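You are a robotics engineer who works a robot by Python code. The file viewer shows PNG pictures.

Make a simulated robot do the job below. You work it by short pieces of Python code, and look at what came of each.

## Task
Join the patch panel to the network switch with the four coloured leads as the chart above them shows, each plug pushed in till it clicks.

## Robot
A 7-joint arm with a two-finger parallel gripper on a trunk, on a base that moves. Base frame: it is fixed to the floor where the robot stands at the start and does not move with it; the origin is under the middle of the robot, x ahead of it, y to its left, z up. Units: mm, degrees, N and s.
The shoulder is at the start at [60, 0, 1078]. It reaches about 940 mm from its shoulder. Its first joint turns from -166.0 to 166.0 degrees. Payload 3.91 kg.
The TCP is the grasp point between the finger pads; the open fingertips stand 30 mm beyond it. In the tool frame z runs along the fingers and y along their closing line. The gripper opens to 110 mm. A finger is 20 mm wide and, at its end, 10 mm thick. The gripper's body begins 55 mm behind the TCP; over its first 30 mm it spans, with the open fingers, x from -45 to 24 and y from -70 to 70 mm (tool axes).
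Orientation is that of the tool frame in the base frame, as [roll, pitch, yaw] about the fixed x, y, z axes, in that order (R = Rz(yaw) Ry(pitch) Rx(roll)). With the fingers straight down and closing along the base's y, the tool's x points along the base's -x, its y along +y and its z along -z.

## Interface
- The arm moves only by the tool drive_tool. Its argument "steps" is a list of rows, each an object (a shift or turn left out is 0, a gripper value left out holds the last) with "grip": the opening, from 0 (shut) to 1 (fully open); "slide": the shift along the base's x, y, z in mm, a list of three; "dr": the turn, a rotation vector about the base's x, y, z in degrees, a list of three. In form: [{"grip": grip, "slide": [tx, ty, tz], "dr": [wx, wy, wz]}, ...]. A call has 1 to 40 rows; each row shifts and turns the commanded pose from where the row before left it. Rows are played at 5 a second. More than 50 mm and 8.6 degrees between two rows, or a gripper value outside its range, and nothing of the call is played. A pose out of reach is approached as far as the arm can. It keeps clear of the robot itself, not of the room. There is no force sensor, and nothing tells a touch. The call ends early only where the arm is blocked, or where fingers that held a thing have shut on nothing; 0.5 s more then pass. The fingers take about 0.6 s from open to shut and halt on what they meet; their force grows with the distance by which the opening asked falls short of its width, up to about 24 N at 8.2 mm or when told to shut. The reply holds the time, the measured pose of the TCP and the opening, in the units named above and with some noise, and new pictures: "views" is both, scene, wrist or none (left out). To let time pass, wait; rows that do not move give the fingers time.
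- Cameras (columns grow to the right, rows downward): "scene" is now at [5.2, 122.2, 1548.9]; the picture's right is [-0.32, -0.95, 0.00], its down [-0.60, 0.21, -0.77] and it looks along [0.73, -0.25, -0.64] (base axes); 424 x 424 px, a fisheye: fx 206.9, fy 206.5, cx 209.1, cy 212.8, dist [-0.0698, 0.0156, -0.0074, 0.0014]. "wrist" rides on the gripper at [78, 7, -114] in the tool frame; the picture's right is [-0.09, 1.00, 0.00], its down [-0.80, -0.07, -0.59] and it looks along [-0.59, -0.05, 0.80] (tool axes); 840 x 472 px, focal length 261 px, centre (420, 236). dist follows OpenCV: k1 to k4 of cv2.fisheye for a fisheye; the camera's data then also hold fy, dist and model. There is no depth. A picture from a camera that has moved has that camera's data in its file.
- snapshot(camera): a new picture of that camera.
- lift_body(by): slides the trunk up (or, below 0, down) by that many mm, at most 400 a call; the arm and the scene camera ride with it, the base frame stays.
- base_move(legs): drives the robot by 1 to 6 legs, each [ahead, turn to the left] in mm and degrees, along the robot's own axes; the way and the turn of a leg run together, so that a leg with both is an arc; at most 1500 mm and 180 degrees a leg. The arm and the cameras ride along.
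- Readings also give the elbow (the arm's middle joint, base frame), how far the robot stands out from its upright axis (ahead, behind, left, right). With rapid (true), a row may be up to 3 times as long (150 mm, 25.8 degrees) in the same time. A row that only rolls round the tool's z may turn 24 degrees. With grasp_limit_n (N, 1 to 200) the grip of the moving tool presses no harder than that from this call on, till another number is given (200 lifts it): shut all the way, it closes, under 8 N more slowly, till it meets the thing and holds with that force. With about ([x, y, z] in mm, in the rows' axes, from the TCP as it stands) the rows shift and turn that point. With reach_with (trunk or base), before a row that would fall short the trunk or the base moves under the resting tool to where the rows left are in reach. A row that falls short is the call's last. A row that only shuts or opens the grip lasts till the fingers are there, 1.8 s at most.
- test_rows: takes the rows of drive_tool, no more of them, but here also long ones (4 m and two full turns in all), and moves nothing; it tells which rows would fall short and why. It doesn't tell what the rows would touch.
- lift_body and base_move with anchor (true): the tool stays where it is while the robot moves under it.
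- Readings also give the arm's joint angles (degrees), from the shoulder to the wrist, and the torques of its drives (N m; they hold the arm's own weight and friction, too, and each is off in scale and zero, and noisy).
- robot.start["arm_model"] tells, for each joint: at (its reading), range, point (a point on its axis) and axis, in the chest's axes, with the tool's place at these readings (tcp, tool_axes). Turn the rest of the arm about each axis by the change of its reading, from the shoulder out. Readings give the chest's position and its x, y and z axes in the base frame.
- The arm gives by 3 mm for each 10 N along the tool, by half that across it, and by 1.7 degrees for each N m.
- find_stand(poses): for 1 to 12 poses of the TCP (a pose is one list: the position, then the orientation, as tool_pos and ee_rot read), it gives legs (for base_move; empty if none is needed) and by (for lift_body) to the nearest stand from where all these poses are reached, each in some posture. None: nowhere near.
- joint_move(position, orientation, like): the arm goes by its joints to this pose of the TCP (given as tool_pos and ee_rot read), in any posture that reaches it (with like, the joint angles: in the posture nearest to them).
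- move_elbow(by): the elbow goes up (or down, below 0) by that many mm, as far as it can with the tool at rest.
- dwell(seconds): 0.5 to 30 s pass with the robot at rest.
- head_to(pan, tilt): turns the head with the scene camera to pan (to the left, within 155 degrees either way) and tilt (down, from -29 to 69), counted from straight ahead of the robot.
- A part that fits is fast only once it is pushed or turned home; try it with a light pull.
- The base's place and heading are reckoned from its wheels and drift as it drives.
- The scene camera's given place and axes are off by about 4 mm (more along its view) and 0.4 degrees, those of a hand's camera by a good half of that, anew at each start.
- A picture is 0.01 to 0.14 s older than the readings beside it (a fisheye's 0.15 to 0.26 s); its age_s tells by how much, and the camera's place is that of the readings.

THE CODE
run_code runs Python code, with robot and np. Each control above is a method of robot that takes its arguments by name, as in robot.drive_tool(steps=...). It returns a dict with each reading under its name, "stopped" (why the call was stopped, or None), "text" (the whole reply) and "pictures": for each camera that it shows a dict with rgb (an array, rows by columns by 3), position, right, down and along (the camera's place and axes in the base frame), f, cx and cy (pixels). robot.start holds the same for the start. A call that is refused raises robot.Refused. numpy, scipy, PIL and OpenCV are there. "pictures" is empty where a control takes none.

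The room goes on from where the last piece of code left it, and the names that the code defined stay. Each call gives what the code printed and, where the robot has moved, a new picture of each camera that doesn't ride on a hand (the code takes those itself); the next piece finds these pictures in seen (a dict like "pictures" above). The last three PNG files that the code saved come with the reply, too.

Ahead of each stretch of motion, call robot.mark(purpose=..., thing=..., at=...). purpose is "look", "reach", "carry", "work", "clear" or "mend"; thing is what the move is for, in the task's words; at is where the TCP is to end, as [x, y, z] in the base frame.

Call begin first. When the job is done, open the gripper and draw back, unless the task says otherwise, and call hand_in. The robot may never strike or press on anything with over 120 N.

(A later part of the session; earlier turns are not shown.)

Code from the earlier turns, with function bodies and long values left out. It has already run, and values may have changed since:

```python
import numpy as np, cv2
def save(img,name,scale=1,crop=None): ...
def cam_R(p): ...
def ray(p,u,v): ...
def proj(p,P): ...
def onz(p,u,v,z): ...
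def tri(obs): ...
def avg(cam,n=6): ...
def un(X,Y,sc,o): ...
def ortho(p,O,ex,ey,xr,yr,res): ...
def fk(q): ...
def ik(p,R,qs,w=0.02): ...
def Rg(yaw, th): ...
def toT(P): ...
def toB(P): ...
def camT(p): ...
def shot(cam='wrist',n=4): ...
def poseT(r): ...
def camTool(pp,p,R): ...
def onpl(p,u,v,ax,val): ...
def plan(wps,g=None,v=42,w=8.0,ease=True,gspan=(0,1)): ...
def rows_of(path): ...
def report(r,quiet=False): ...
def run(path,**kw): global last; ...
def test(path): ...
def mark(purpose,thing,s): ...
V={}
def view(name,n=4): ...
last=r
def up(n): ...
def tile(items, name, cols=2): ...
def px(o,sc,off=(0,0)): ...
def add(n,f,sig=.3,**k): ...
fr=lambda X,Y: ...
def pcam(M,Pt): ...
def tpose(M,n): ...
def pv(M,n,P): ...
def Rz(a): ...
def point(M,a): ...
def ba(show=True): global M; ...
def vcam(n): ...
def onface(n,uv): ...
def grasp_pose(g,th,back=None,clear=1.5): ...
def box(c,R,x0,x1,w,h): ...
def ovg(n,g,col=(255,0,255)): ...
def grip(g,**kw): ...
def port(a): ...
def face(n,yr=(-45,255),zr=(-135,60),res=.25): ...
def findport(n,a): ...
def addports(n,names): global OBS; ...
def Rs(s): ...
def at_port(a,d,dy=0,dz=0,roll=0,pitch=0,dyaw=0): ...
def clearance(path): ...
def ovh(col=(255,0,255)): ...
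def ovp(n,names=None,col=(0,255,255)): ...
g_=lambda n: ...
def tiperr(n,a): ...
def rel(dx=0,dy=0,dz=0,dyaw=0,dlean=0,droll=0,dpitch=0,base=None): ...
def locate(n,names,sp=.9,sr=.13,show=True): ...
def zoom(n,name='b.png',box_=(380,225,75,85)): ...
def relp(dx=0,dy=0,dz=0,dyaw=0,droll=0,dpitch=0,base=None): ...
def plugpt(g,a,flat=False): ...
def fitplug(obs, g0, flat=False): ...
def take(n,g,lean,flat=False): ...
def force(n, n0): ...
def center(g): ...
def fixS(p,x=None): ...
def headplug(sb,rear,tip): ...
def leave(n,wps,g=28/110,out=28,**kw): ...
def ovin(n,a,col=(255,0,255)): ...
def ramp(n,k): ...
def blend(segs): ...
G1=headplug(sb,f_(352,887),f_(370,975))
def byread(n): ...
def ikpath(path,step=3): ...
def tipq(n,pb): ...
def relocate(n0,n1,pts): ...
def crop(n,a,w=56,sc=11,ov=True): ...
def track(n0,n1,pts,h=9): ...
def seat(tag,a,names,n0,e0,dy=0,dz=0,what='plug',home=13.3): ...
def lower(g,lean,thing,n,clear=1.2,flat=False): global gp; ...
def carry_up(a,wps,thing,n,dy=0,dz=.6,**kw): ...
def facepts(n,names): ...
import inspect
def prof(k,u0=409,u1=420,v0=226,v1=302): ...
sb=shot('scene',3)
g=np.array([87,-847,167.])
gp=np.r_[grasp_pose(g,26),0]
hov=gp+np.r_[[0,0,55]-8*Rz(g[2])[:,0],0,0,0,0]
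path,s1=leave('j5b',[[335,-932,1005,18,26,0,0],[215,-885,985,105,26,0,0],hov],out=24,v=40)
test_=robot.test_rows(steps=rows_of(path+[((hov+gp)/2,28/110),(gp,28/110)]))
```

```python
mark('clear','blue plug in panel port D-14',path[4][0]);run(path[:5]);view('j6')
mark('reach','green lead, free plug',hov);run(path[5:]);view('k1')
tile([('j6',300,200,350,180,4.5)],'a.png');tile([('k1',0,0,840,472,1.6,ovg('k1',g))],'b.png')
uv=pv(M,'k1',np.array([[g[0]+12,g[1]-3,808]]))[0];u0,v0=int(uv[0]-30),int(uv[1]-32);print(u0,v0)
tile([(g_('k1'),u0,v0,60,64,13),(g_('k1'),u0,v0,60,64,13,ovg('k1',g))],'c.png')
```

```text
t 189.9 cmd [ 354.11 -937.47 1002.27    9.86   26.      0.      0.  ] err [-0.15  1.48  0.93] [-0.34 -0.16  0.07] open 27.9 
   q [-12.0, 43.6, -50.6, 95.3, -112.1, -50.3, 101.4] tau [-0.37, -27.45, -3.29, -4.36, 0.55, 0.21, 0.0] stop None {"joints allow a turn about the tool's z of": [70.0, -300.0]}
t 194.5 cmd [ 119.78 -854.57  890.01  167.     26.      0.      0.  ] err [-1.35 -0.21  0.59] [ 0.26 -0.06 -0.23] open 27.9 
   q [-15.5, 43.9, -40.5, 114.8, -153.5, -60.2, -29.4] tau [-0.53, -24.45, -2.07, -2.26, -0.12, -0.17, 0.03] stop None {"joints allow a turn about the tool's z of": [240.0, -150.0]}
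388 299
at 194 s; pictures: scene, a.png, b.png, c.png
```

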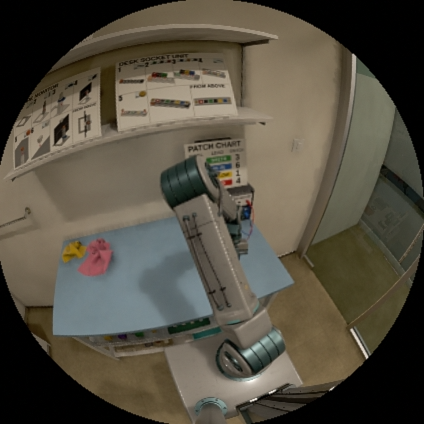

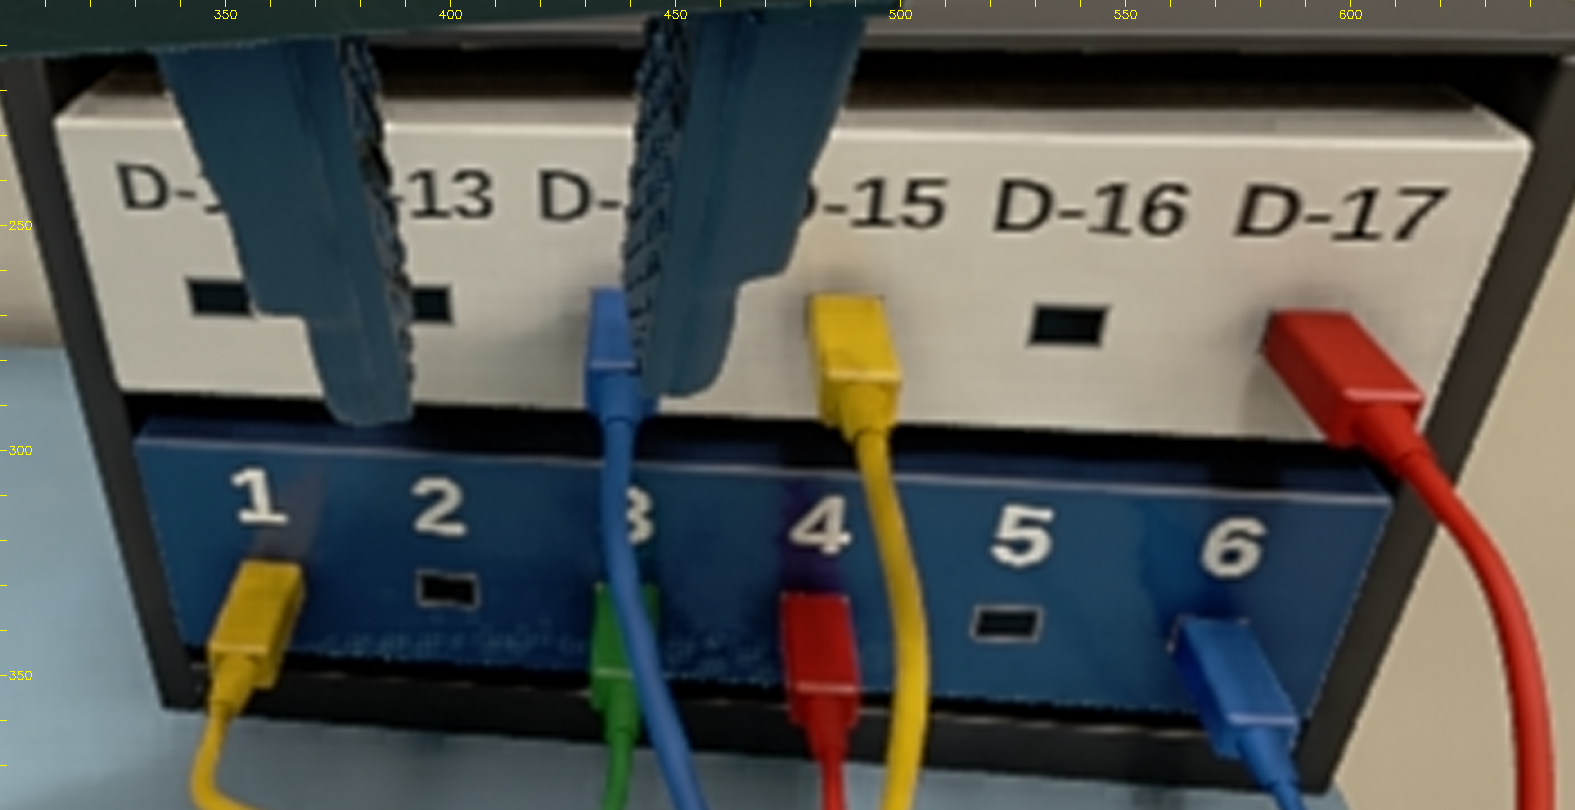

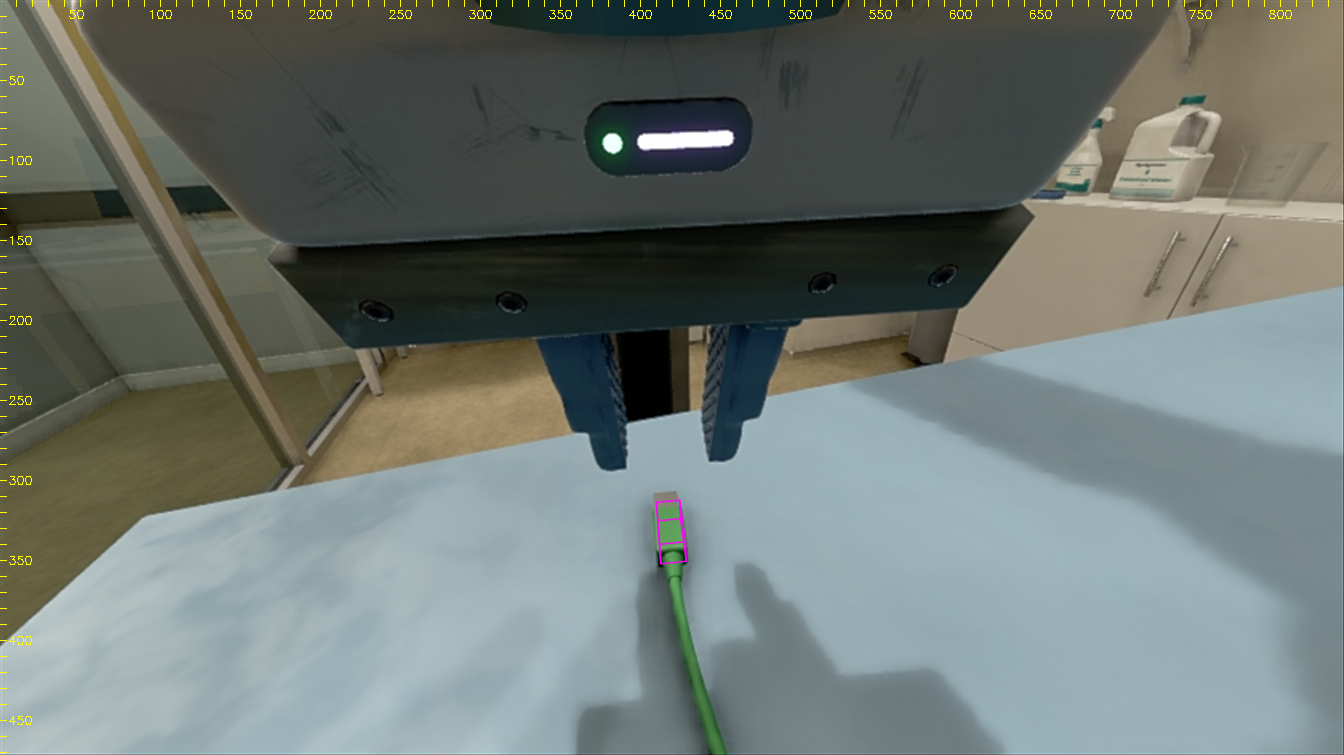

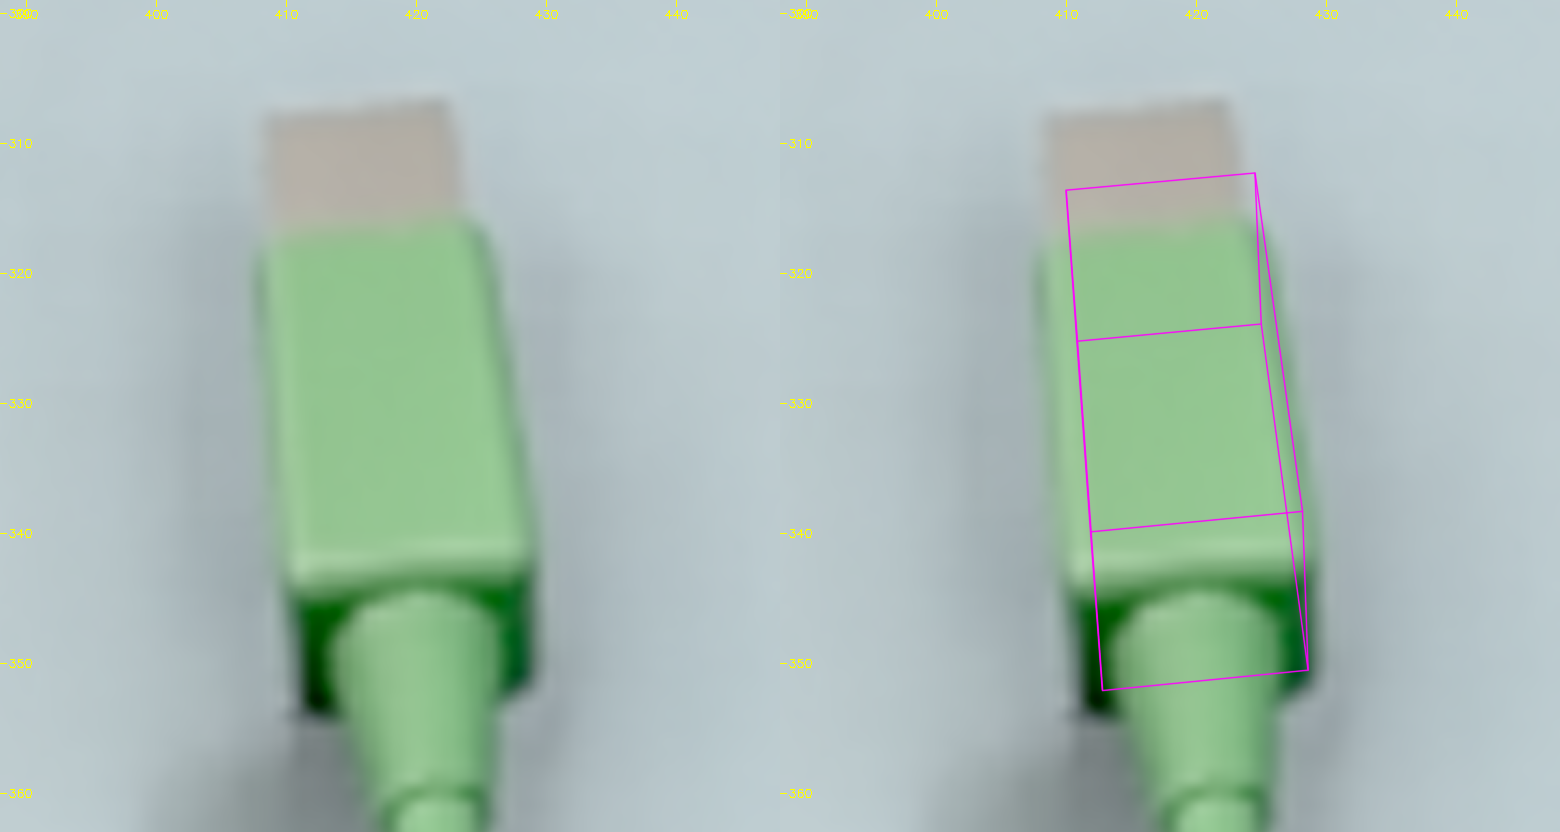

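```python
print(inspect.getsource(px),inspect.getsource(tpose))
G2=fitplug([('k1',px((388,299),13),dict(flt=(255,236),frt=(483,214),blt=(283,576),brt=(540,556),bld=(300,722),brd=(538,698)))],g,True)
print(np.r_[grasp_pose(G2,26,clear=1.0),0], M['dim'])
```

```text
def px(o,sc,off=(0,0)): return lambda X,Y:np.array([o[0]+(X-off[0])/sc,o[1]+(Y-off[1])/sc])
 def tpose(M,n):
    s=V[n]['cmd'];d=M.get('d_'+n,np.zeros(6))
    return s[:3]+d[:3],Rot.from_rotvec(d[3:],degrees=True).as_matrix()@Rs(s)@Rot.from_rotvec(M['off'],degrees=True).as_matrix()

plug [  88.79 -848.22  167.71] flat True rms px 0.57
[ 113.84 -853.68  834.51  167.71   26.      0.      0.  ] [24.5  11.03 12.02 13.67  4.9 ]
at 194 s; pictures: none, as the robot has not moved
```

```python
lower(G2,26,'green lead, free plug','k2',clear=1.0,flat=True)
tile([(g_('k2'),380,235,75,85,7,ovh()),(g_('k2'),380,235,75,85,7),(g_('i2'),380,235,75,85,7)],'a.png',3)
```

```text
t 195.9 cmd [ 113.84 -853.68  834.51  167.71   26.      0.      0.  ] err [-0.21 -0.72  0.79] [0.28 0.04 0.05] open 27.9 
   q [-15.0, 51.3, -39.1, 115.1, -147.0, -55.1, -34.6] tau [-1.05, -26.3, -2.54, -1.66, -0.13, -0.14, 0.0] stop None {"joints allow a turn about the tool's z of": [240.0, -150.0]}
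in hand [ 25.61  -0.04 -26.86]
at 196 s; pictures: scene, b.png, a.png
```

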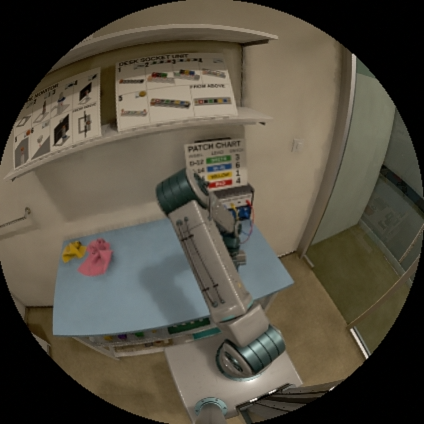

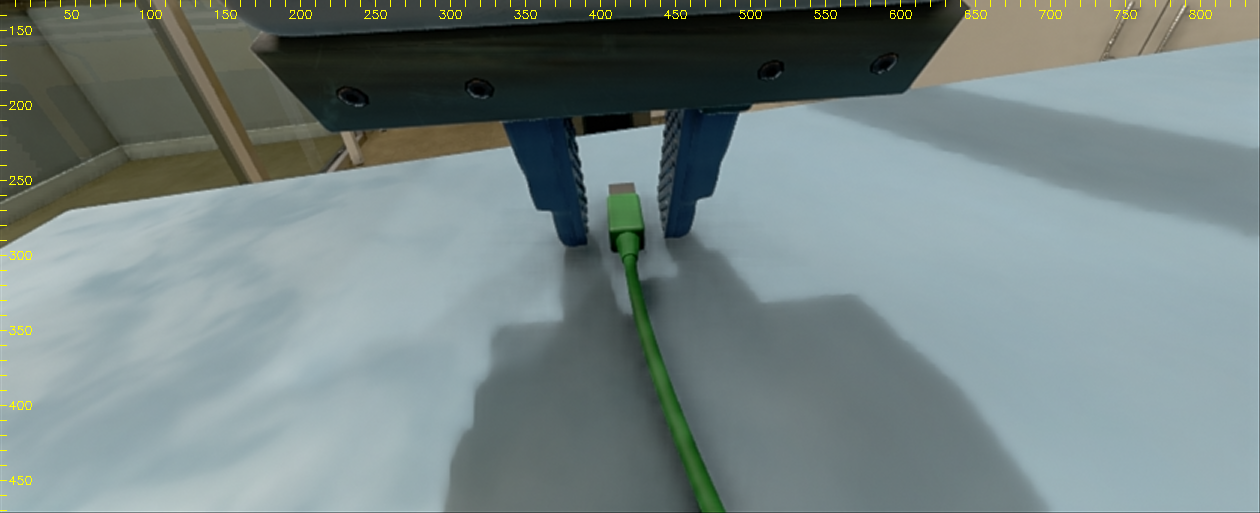

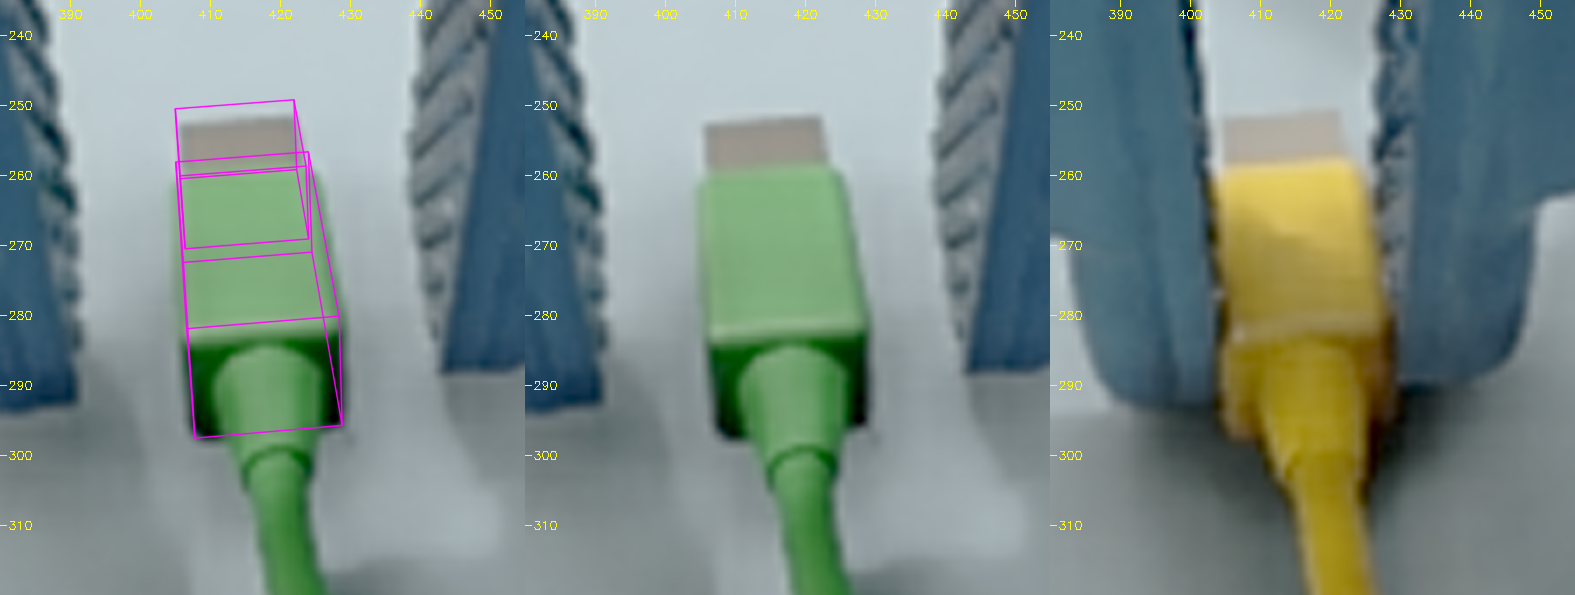

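```python
ks=['i0','j0','k1','i1','j1','k2']
for k in ks: print(k,V[k]['cmd'],V[k]['read'][0]-V[k]['cmd'][:3],M.get('d_'+k))
tile([(g_(k),395,298,48,66,10) for k in ks[:3]]+[(g_(k),395,243,48,66,10) for k in ks[3:]],'a.png',3)
```

```text
i0 [ 244.5  -820.73  885.01   87.44   26.      0.      0.  ] [-1.42 -1.2   0.99] None
j0 [  223.17 -1007.22   890.01    81.3     26.       0.       0.  ] [ 0.6  -1.34  1.69] None
k1 [ 119.78 -854.57  890.01  167.     26.      0.      0.  ] [-1.35 -0.21  0.59] None
i1 [ 245.16 -812.92  834.51   90.83   26.      0.      0.  ] [ 0.06  0.49 -0.01] None
j1 [  222.09 -1004.11   834.51    81.44    26.       0.       0.  ] [ 0.5   0.08 -0.01] None
k2 [ 113.84 -853.68  834.51  167.71   26.      0.      0.  ] [-0.21 -0.72  0.79] None
at 196 s; pictures: a.png
```

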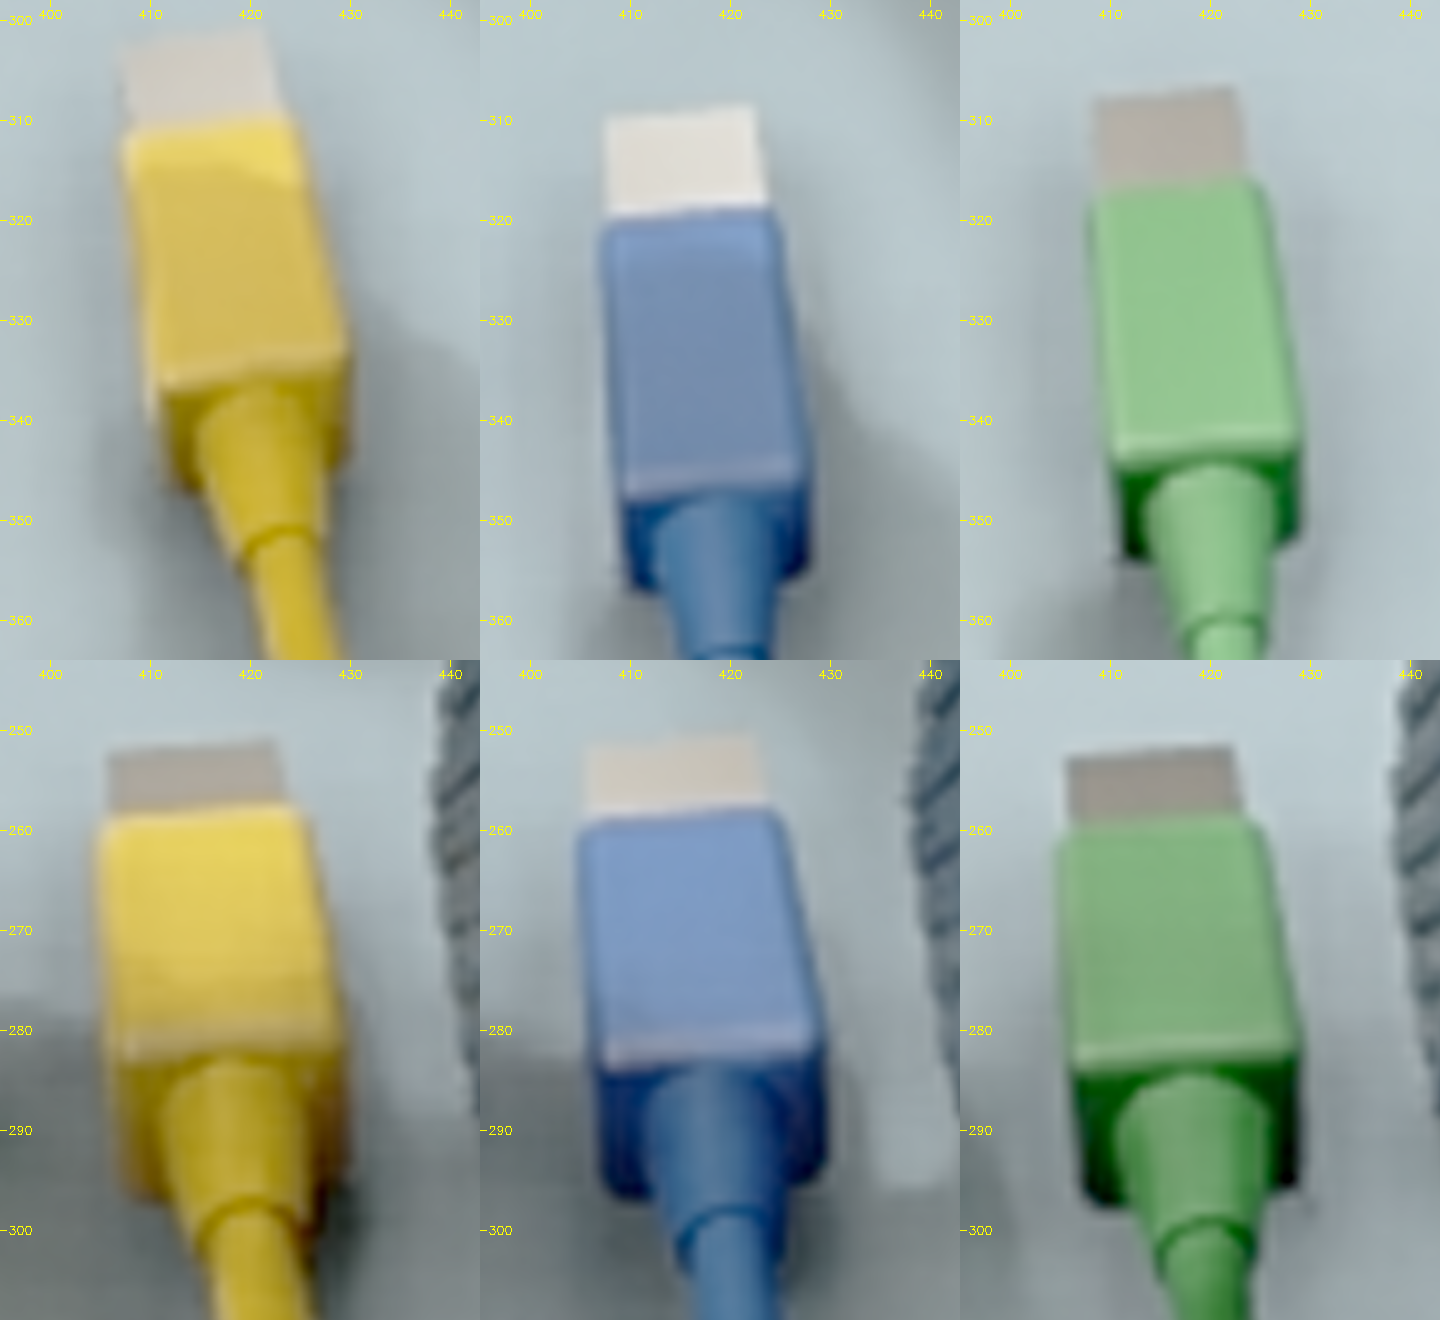

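```python
grip(0);view('k2c');print(last['text'][:200])
assert 12<last.get('opening',13)<14.5 if isinstance(last.get('opening',13),(int,float)) and last.get('opening',13)>1 else True
wps=[[126,-851,885,158,26,0,0],[200,-835,962,100,26,0,0],[290,-846,986,30,26,0,0]]
carry_up('U1',wps,'green lead','k3',dy=.8,dz=3.2)
tile([(g_(k),392,235,45,70,8) for k in['i3','j3','k3','k2c']],'a.png',4)
```

```text
t 196.4 cmd [ 113.84 -853.68  834.51  167.71   26.      0.      0.  ] err [-0.08 -0.67  0.59] [0.28 0.04 0.05] open 13.0 
   q [-14.9, 51.3, -39.1, 115.1, -147.0, -55.1, -34.6] tau [-1.13, -25.61, -2.71, -1.45, -0.2, -0.15, 0.0] stop None {"joints allow a turn about the tool's z of": [240.0, -150.0]}
t: 196.4
tool_pos: [731.7, -211.6, 835.1]
ee_rot: [-179.7, 26.1, 13.1]
opening: 13.0
joint angles: [-14.9, 51.3, -39.1, 115.1, -147.0, -55.1, -34.6]
joint torques: [-1.13, -25.61, -2.71, -1.45, -0.2, 
every row is in reach
min clear bench(body,wrist,cam) face(body,wrist,cam) [ 15.71 172.31  96.97  22.14  75.44 148.73]
0 [ 117. -853.  849.  165.   26.    0.] [ -15.   50.  -41.  115. -147.  -57.  -32.] 0.0
3 [ 144. -846.  915.  144.   26.    0.] [ -16.   45.  -46.  111. -144.  -69.  -16.] 0.0
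6 [ 174. -838.  947.  120.   26.    0.] [ -16.   43.  -50.  109. -135.  -75.    3.] 0.0
9 [ 204. -835.  964.   97.   26.    0.] [ -17.   42.  -52.  109. -126.  -75.   21.] 0.0
12 [ 232. -837.  976.   73.   26.    0.] [ -19.   41.  -56.  110. -117.  -72.   39.] 0.0
15 [ 261. -841.  984.   49.   26.    0.] [ -23.   41.  -59.  111. -108.  -65.   59.] 0.0
18 [ 297. -847.  986.   25.   26.    0.] [ -28.   43.  -62.  110. -102.  -57.   80.] 0.0
21 [ 337. -859.  977.    2.   26.    0.] [-31.  50. -65. 106. -99. -50. 107.] 0.0
24 [ 386. -862.  965.   -1.   26.    0.] [ -28.   56.  -64.   96. -100.  -51.  116.] 0.0
25 [ 390. -862.  965.   -1.   26.    0.] [ -28.   56.  -63.   95. -100.  -51.  116.] 0.0
t 202.1 cmd [ 390.3  -861.58  965.18   -1.13   26.      0.      0.  ] err [-1.28 -0.61  0.12] [-0.36 -0.09  0.05] open 13.0 
   q [-28.4, 56.2, -64.0, 95.4, -99.1, -50.9, 115.7] tau [-1.16, -29.26, -4.36, -3.25, 0.75, 0.4, -0.06] stop None {"joints allow a turn about the tool's z of": [50.0, -320.0]}
at 202 s; pictures: scene, b.png, c.png, a.png
```

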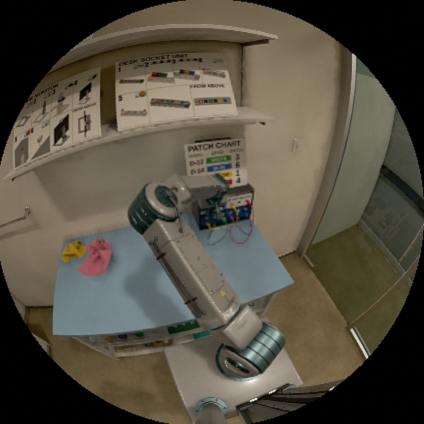

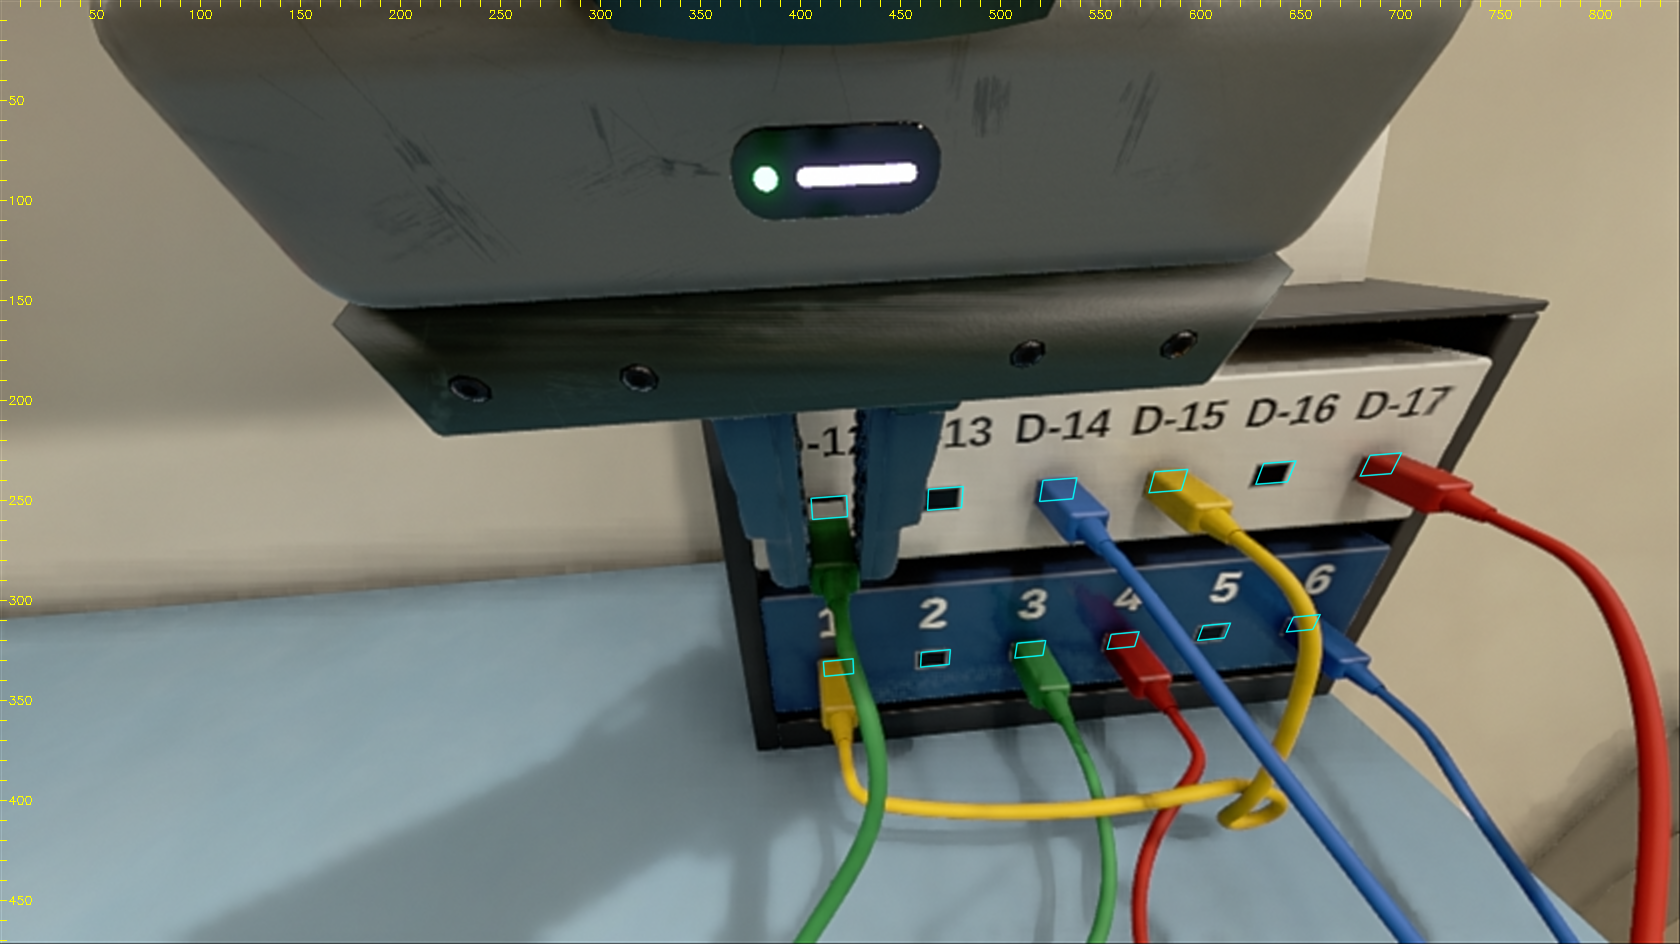

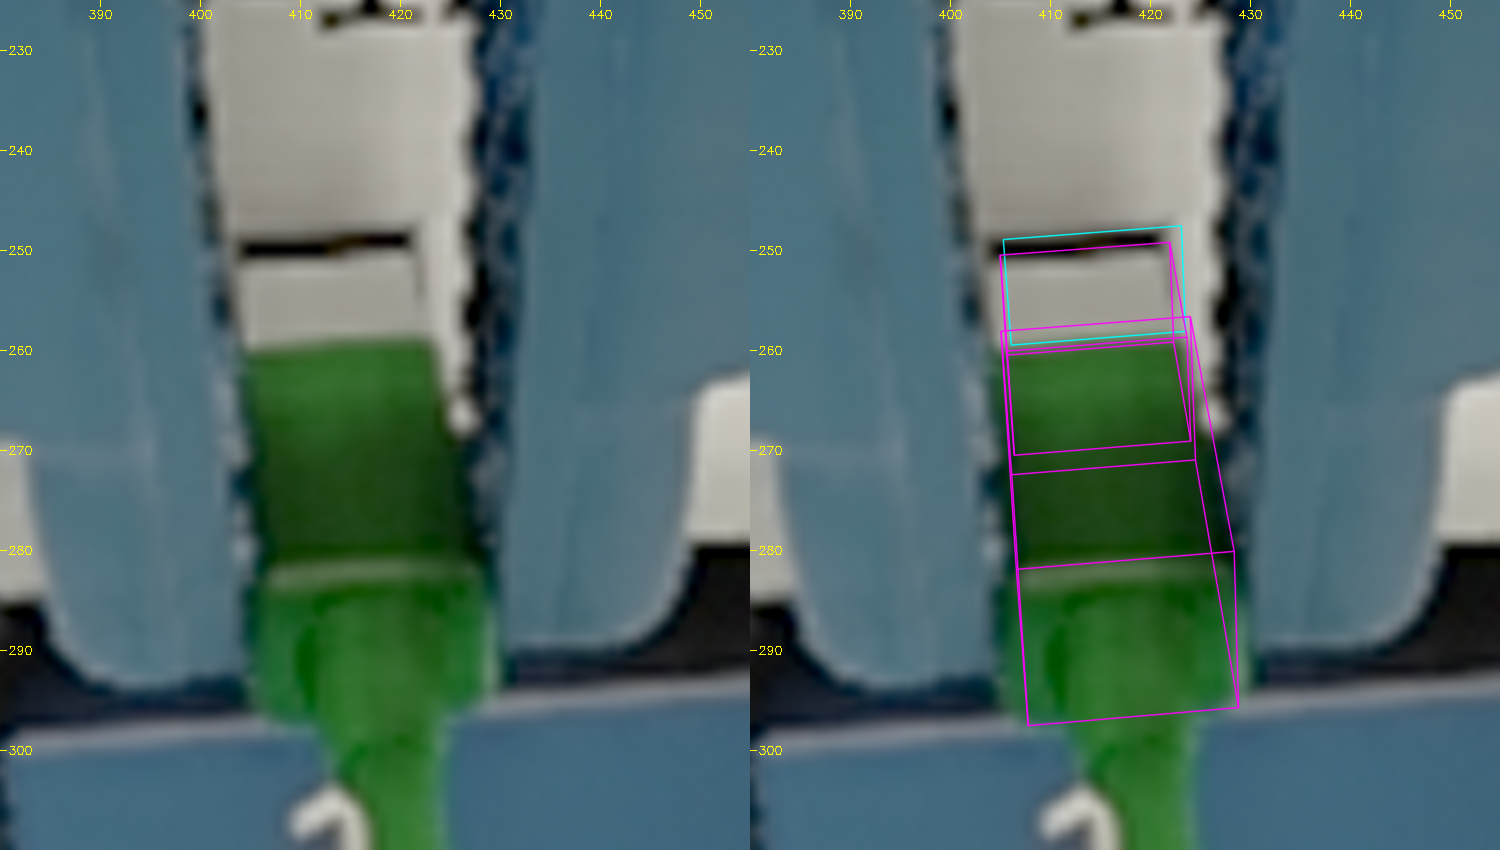

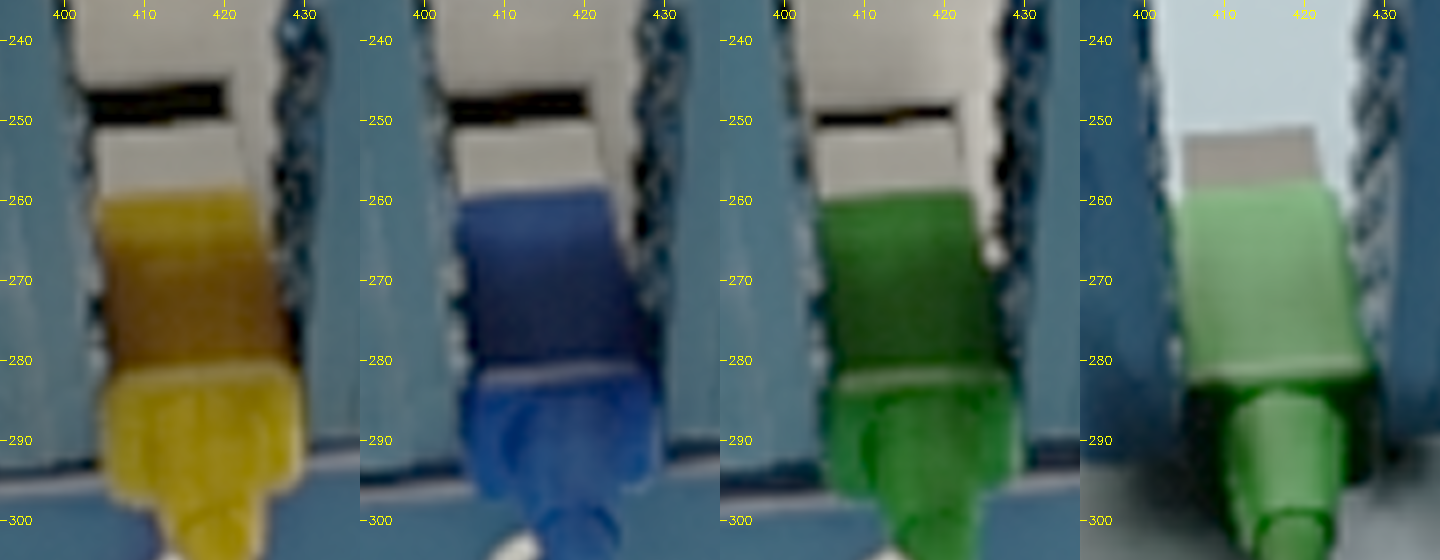

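```python
NM=['U2','U5','L2','L5']
locate('k3',NM);e=tiperr('k3','U1')
for k in['i3','j3','k3']:
    vs,pr=prof(k);L_=pr@[.3,.59,.11];dL=np.gradient(L_)
    f=lambda a,b,s:round(vs[(vs>a)&(vs<b)][np.argmax(s*dL[(vs>a)&(vs<b)])],1)
    print(k,'port top',f(243,250,-1),'nose top',f(248,253,1),'boot front',f(256,262,-1),'rear',f(279,283,1))
tile([(g_('j3'),398,240,32,25,25,ovp('j3')),(g_('k3'),398,240,32,25,25,ovp('k3'))],'c.png',2)
tile([('k3',490,210,260,140,6)],'b.png')
```

```text
k3 dev [-0.84 -0.65  0.24 -0.36 -0.21 -0.07] res px 0.17 [27, 5, 6, 16]
tip rel port [-6.   -0.04  3.63] axis deg [-0.08  0.28]
i3 port top 245.5 nose top 250.2 boot front 258.7 rear 280.8
j3 port top 246.4 nose top 250.0 boot front 258.7 rear 280.6
k3 port top 248.7 nose top 250.3 boot front 258.9 rear 281.1
at 202 s; pictures: c.png, b.png
```

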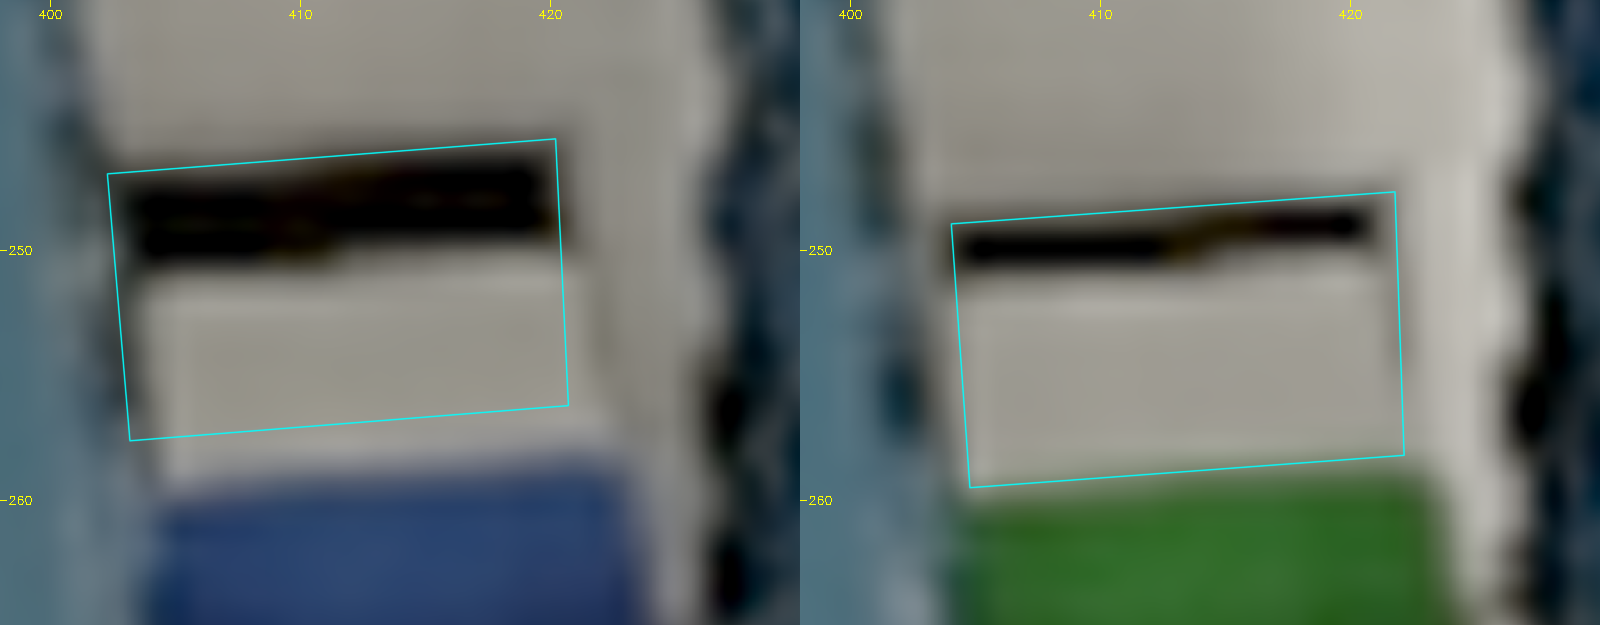

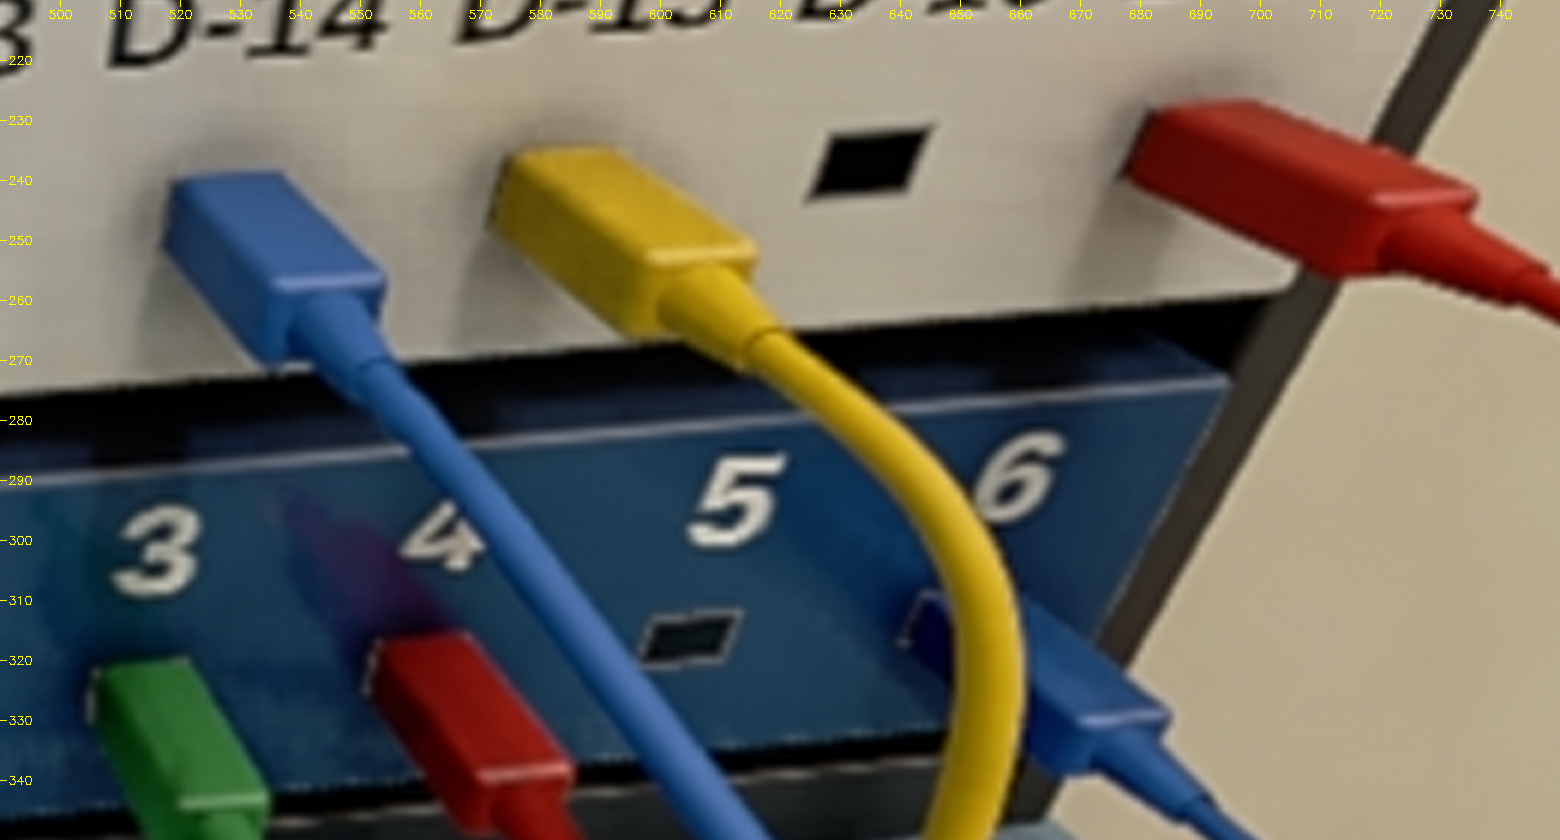

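```python
src=inspect.getsource(seat).replace('def seat(','def seat2(').replace('min(3,max(.8,-e0-1))','4.6');exec(src)
NM=['U2','U5','L2','L5']
ok=seat2('k4','U1',NM,'k3',e[0],dy=-.3,dz=-1.4,what='green plug',home=12.6);print(ok)
```

```text
t 203.8 cmd [ 401.3  -862.1   963.78   -1.13   26.      0.      0.  ] err [-1.86  0.2   1.02] [-0.18  0.1  -0.06] open 13.0 
   q [-27.4, 57.3, -63.7, 92.6, -99.8, -51.7, 117.6] tau [-0.29, -30.04, -4.87, -3.4, 1.16, 0.88, -0.04] stop None {"joints allow a turn about the tool's z of": [50.0, -320.0]}
k4a dev [-1.41 -1.13  0.63 -0.2   0.06 -0.03] res px 0.12 [19, 5, 7, 16]
tip rel port [ 4.31 -0.74  2.44] axis deg [-0.04  0.  ]
force N [ 2.36 -1.27 -0.01]
t 205.2 cmd [ 416.19 -862.39  963.78   -1.13   26.      0.      0.  ] err [-9.11  0.32  1.22] [0.11 1.1  0.07] open 13.0 
   q [-26.3, 58.6, -63.7, 89.4, -101.4, -53.2, 120.5] tau [-0.58, -32.34, -5.45, -7.63, 4.43, 2.78, 0.02] stop None {"joints allow a turn about the tool's z of": [50.0, -330.0]}
k4b dev [-8.36 -1.04  1.25  0.02  0.99  0.05] res px 0.17 [10, 5, 7, 15]
tip rel port [11.82 -0.63  2.41] axis deg [ 0.04 -0.94]
force N [20.1  -2.11 -0.34]
t 206.2 cmd [ 405.48 -862.18  963.78   -1.13   26.      0.      0.  ] err [ 0.4  -0.1   0.22] [-0.18 -0.3   0.14] open 13.0 
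   q [-26.9, 57.7, -63.4, 91.4, -99.7, -51.5, 118.2] tau [-0.49, -29.4, -4.65, -2.05, -0.36, 0.1, -0.03] stop None {"joints allow a turn about the tool's z of": [50.0, -320.0]}
k4c [ 1.57 -1.11  0.6  -0.15 -0.28  0.06] [-0.1  0.   0.  -0.1  0.1 -0.1 -0.7  0.4  0.  -0.   0.1  0. ]
tip rel port [11.64 -0.57  2.63] axis deg [0.04 0.34]
force N [-5.58 -0.59  0.79]
True
at 206 s; pictures: scene, b.png
```

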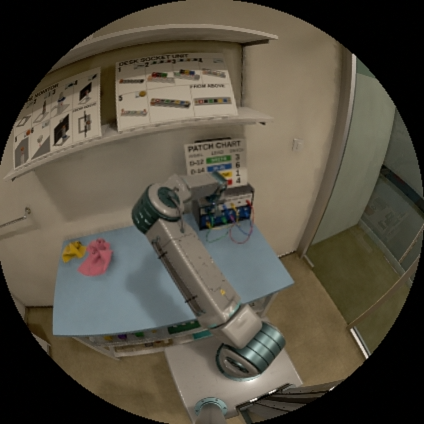

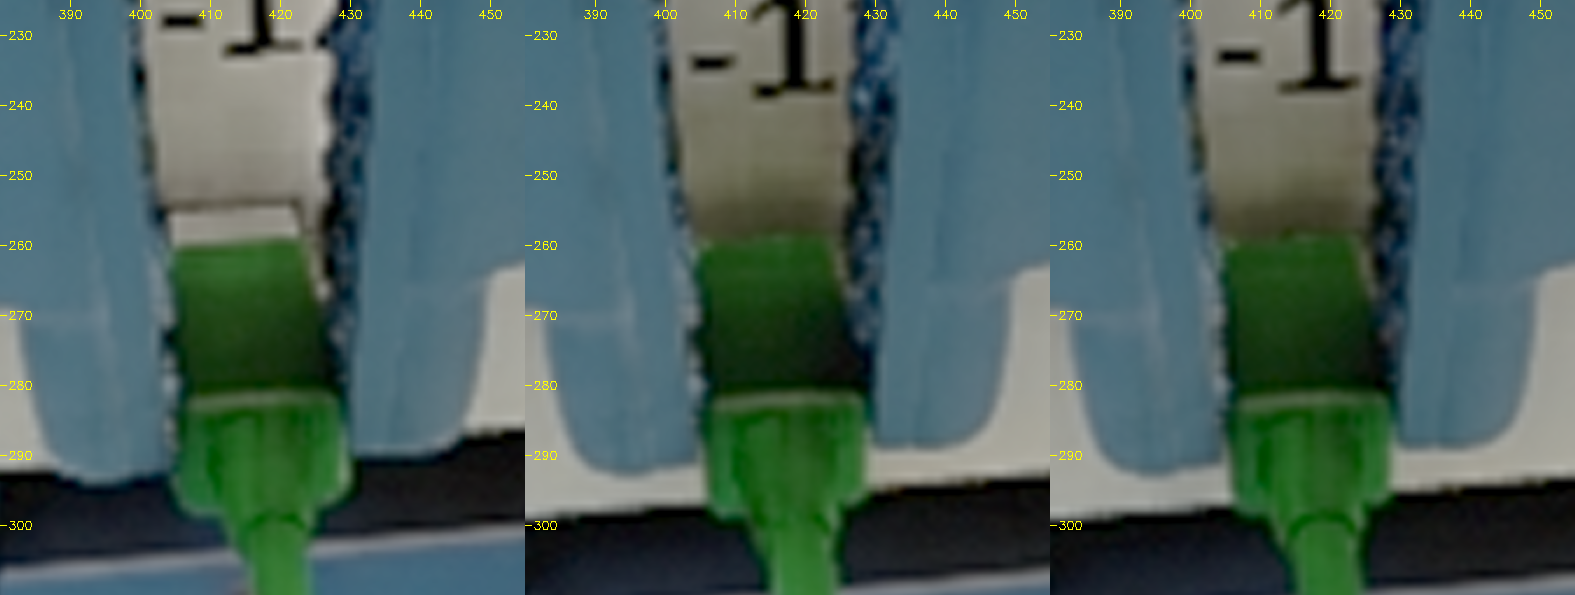

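```python
end=[300,-885,1100,-1.13,26,0,0]
path,s1=leave('k4c',[end],out=24,v=40);ikpath(path)
assert 'every row' in robot.test_rows(steps=rows_of(path))['text']
mark('clear','green plug in panel port D-12',end);run(path);view('z1',6);sb=shot('scene',4)
tile([(sb['rgb'],160,130,130,140,8)],'a.png');tile([('z1',0,0,840,472,1.8)],'b.png');tile([('z1',370,265,230,120,7)],'c.png')
```

```text
min clear bench(body,wrist,cam) face(body,wrist,cam) [142.19 298.79 223.44  10.84  64.31 137.61]
7 every row is in reach
0 [ 407. -862.  964.   -1.   26.    0.] [ -26.   58.  -63.   91. -100.  -52.  119.] 0.0
3 [ 388. -862.  998.   -1.   26.    0.] [ -29.   54.  -66.   94. -103.  -54.  119.] 0.0
6 [ 328. -875. 1075.   -1.   26.    0.] [ -35.   44.  -75.  101. -111.  -57.  118.] 0.0
8 [ 300. -885. 1100.   -1.   26.    0.] [ -38.   40.  -80.  104. -114.  -58.  117.] 0.0
t 208.7 cmd [ 300.   -885.   1100.     -1.13   26.      0.      0.  ] err [-2.25 -0.89  1.9 ] [-0.09  0.    0.09] open 27.9 
   q [-38.3, 40.3, -80.0, 104.5, -114.0, -58.6, 116.8] tau [-0.64, -20.18, -3.63, -4.23, 0.69, 0.26, -0.04] stop None {"joints allow a turn about the tool's z of": [60.0, -320.0]}
at 209 s; pictures: scene, a.png, b.png, c.png
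```

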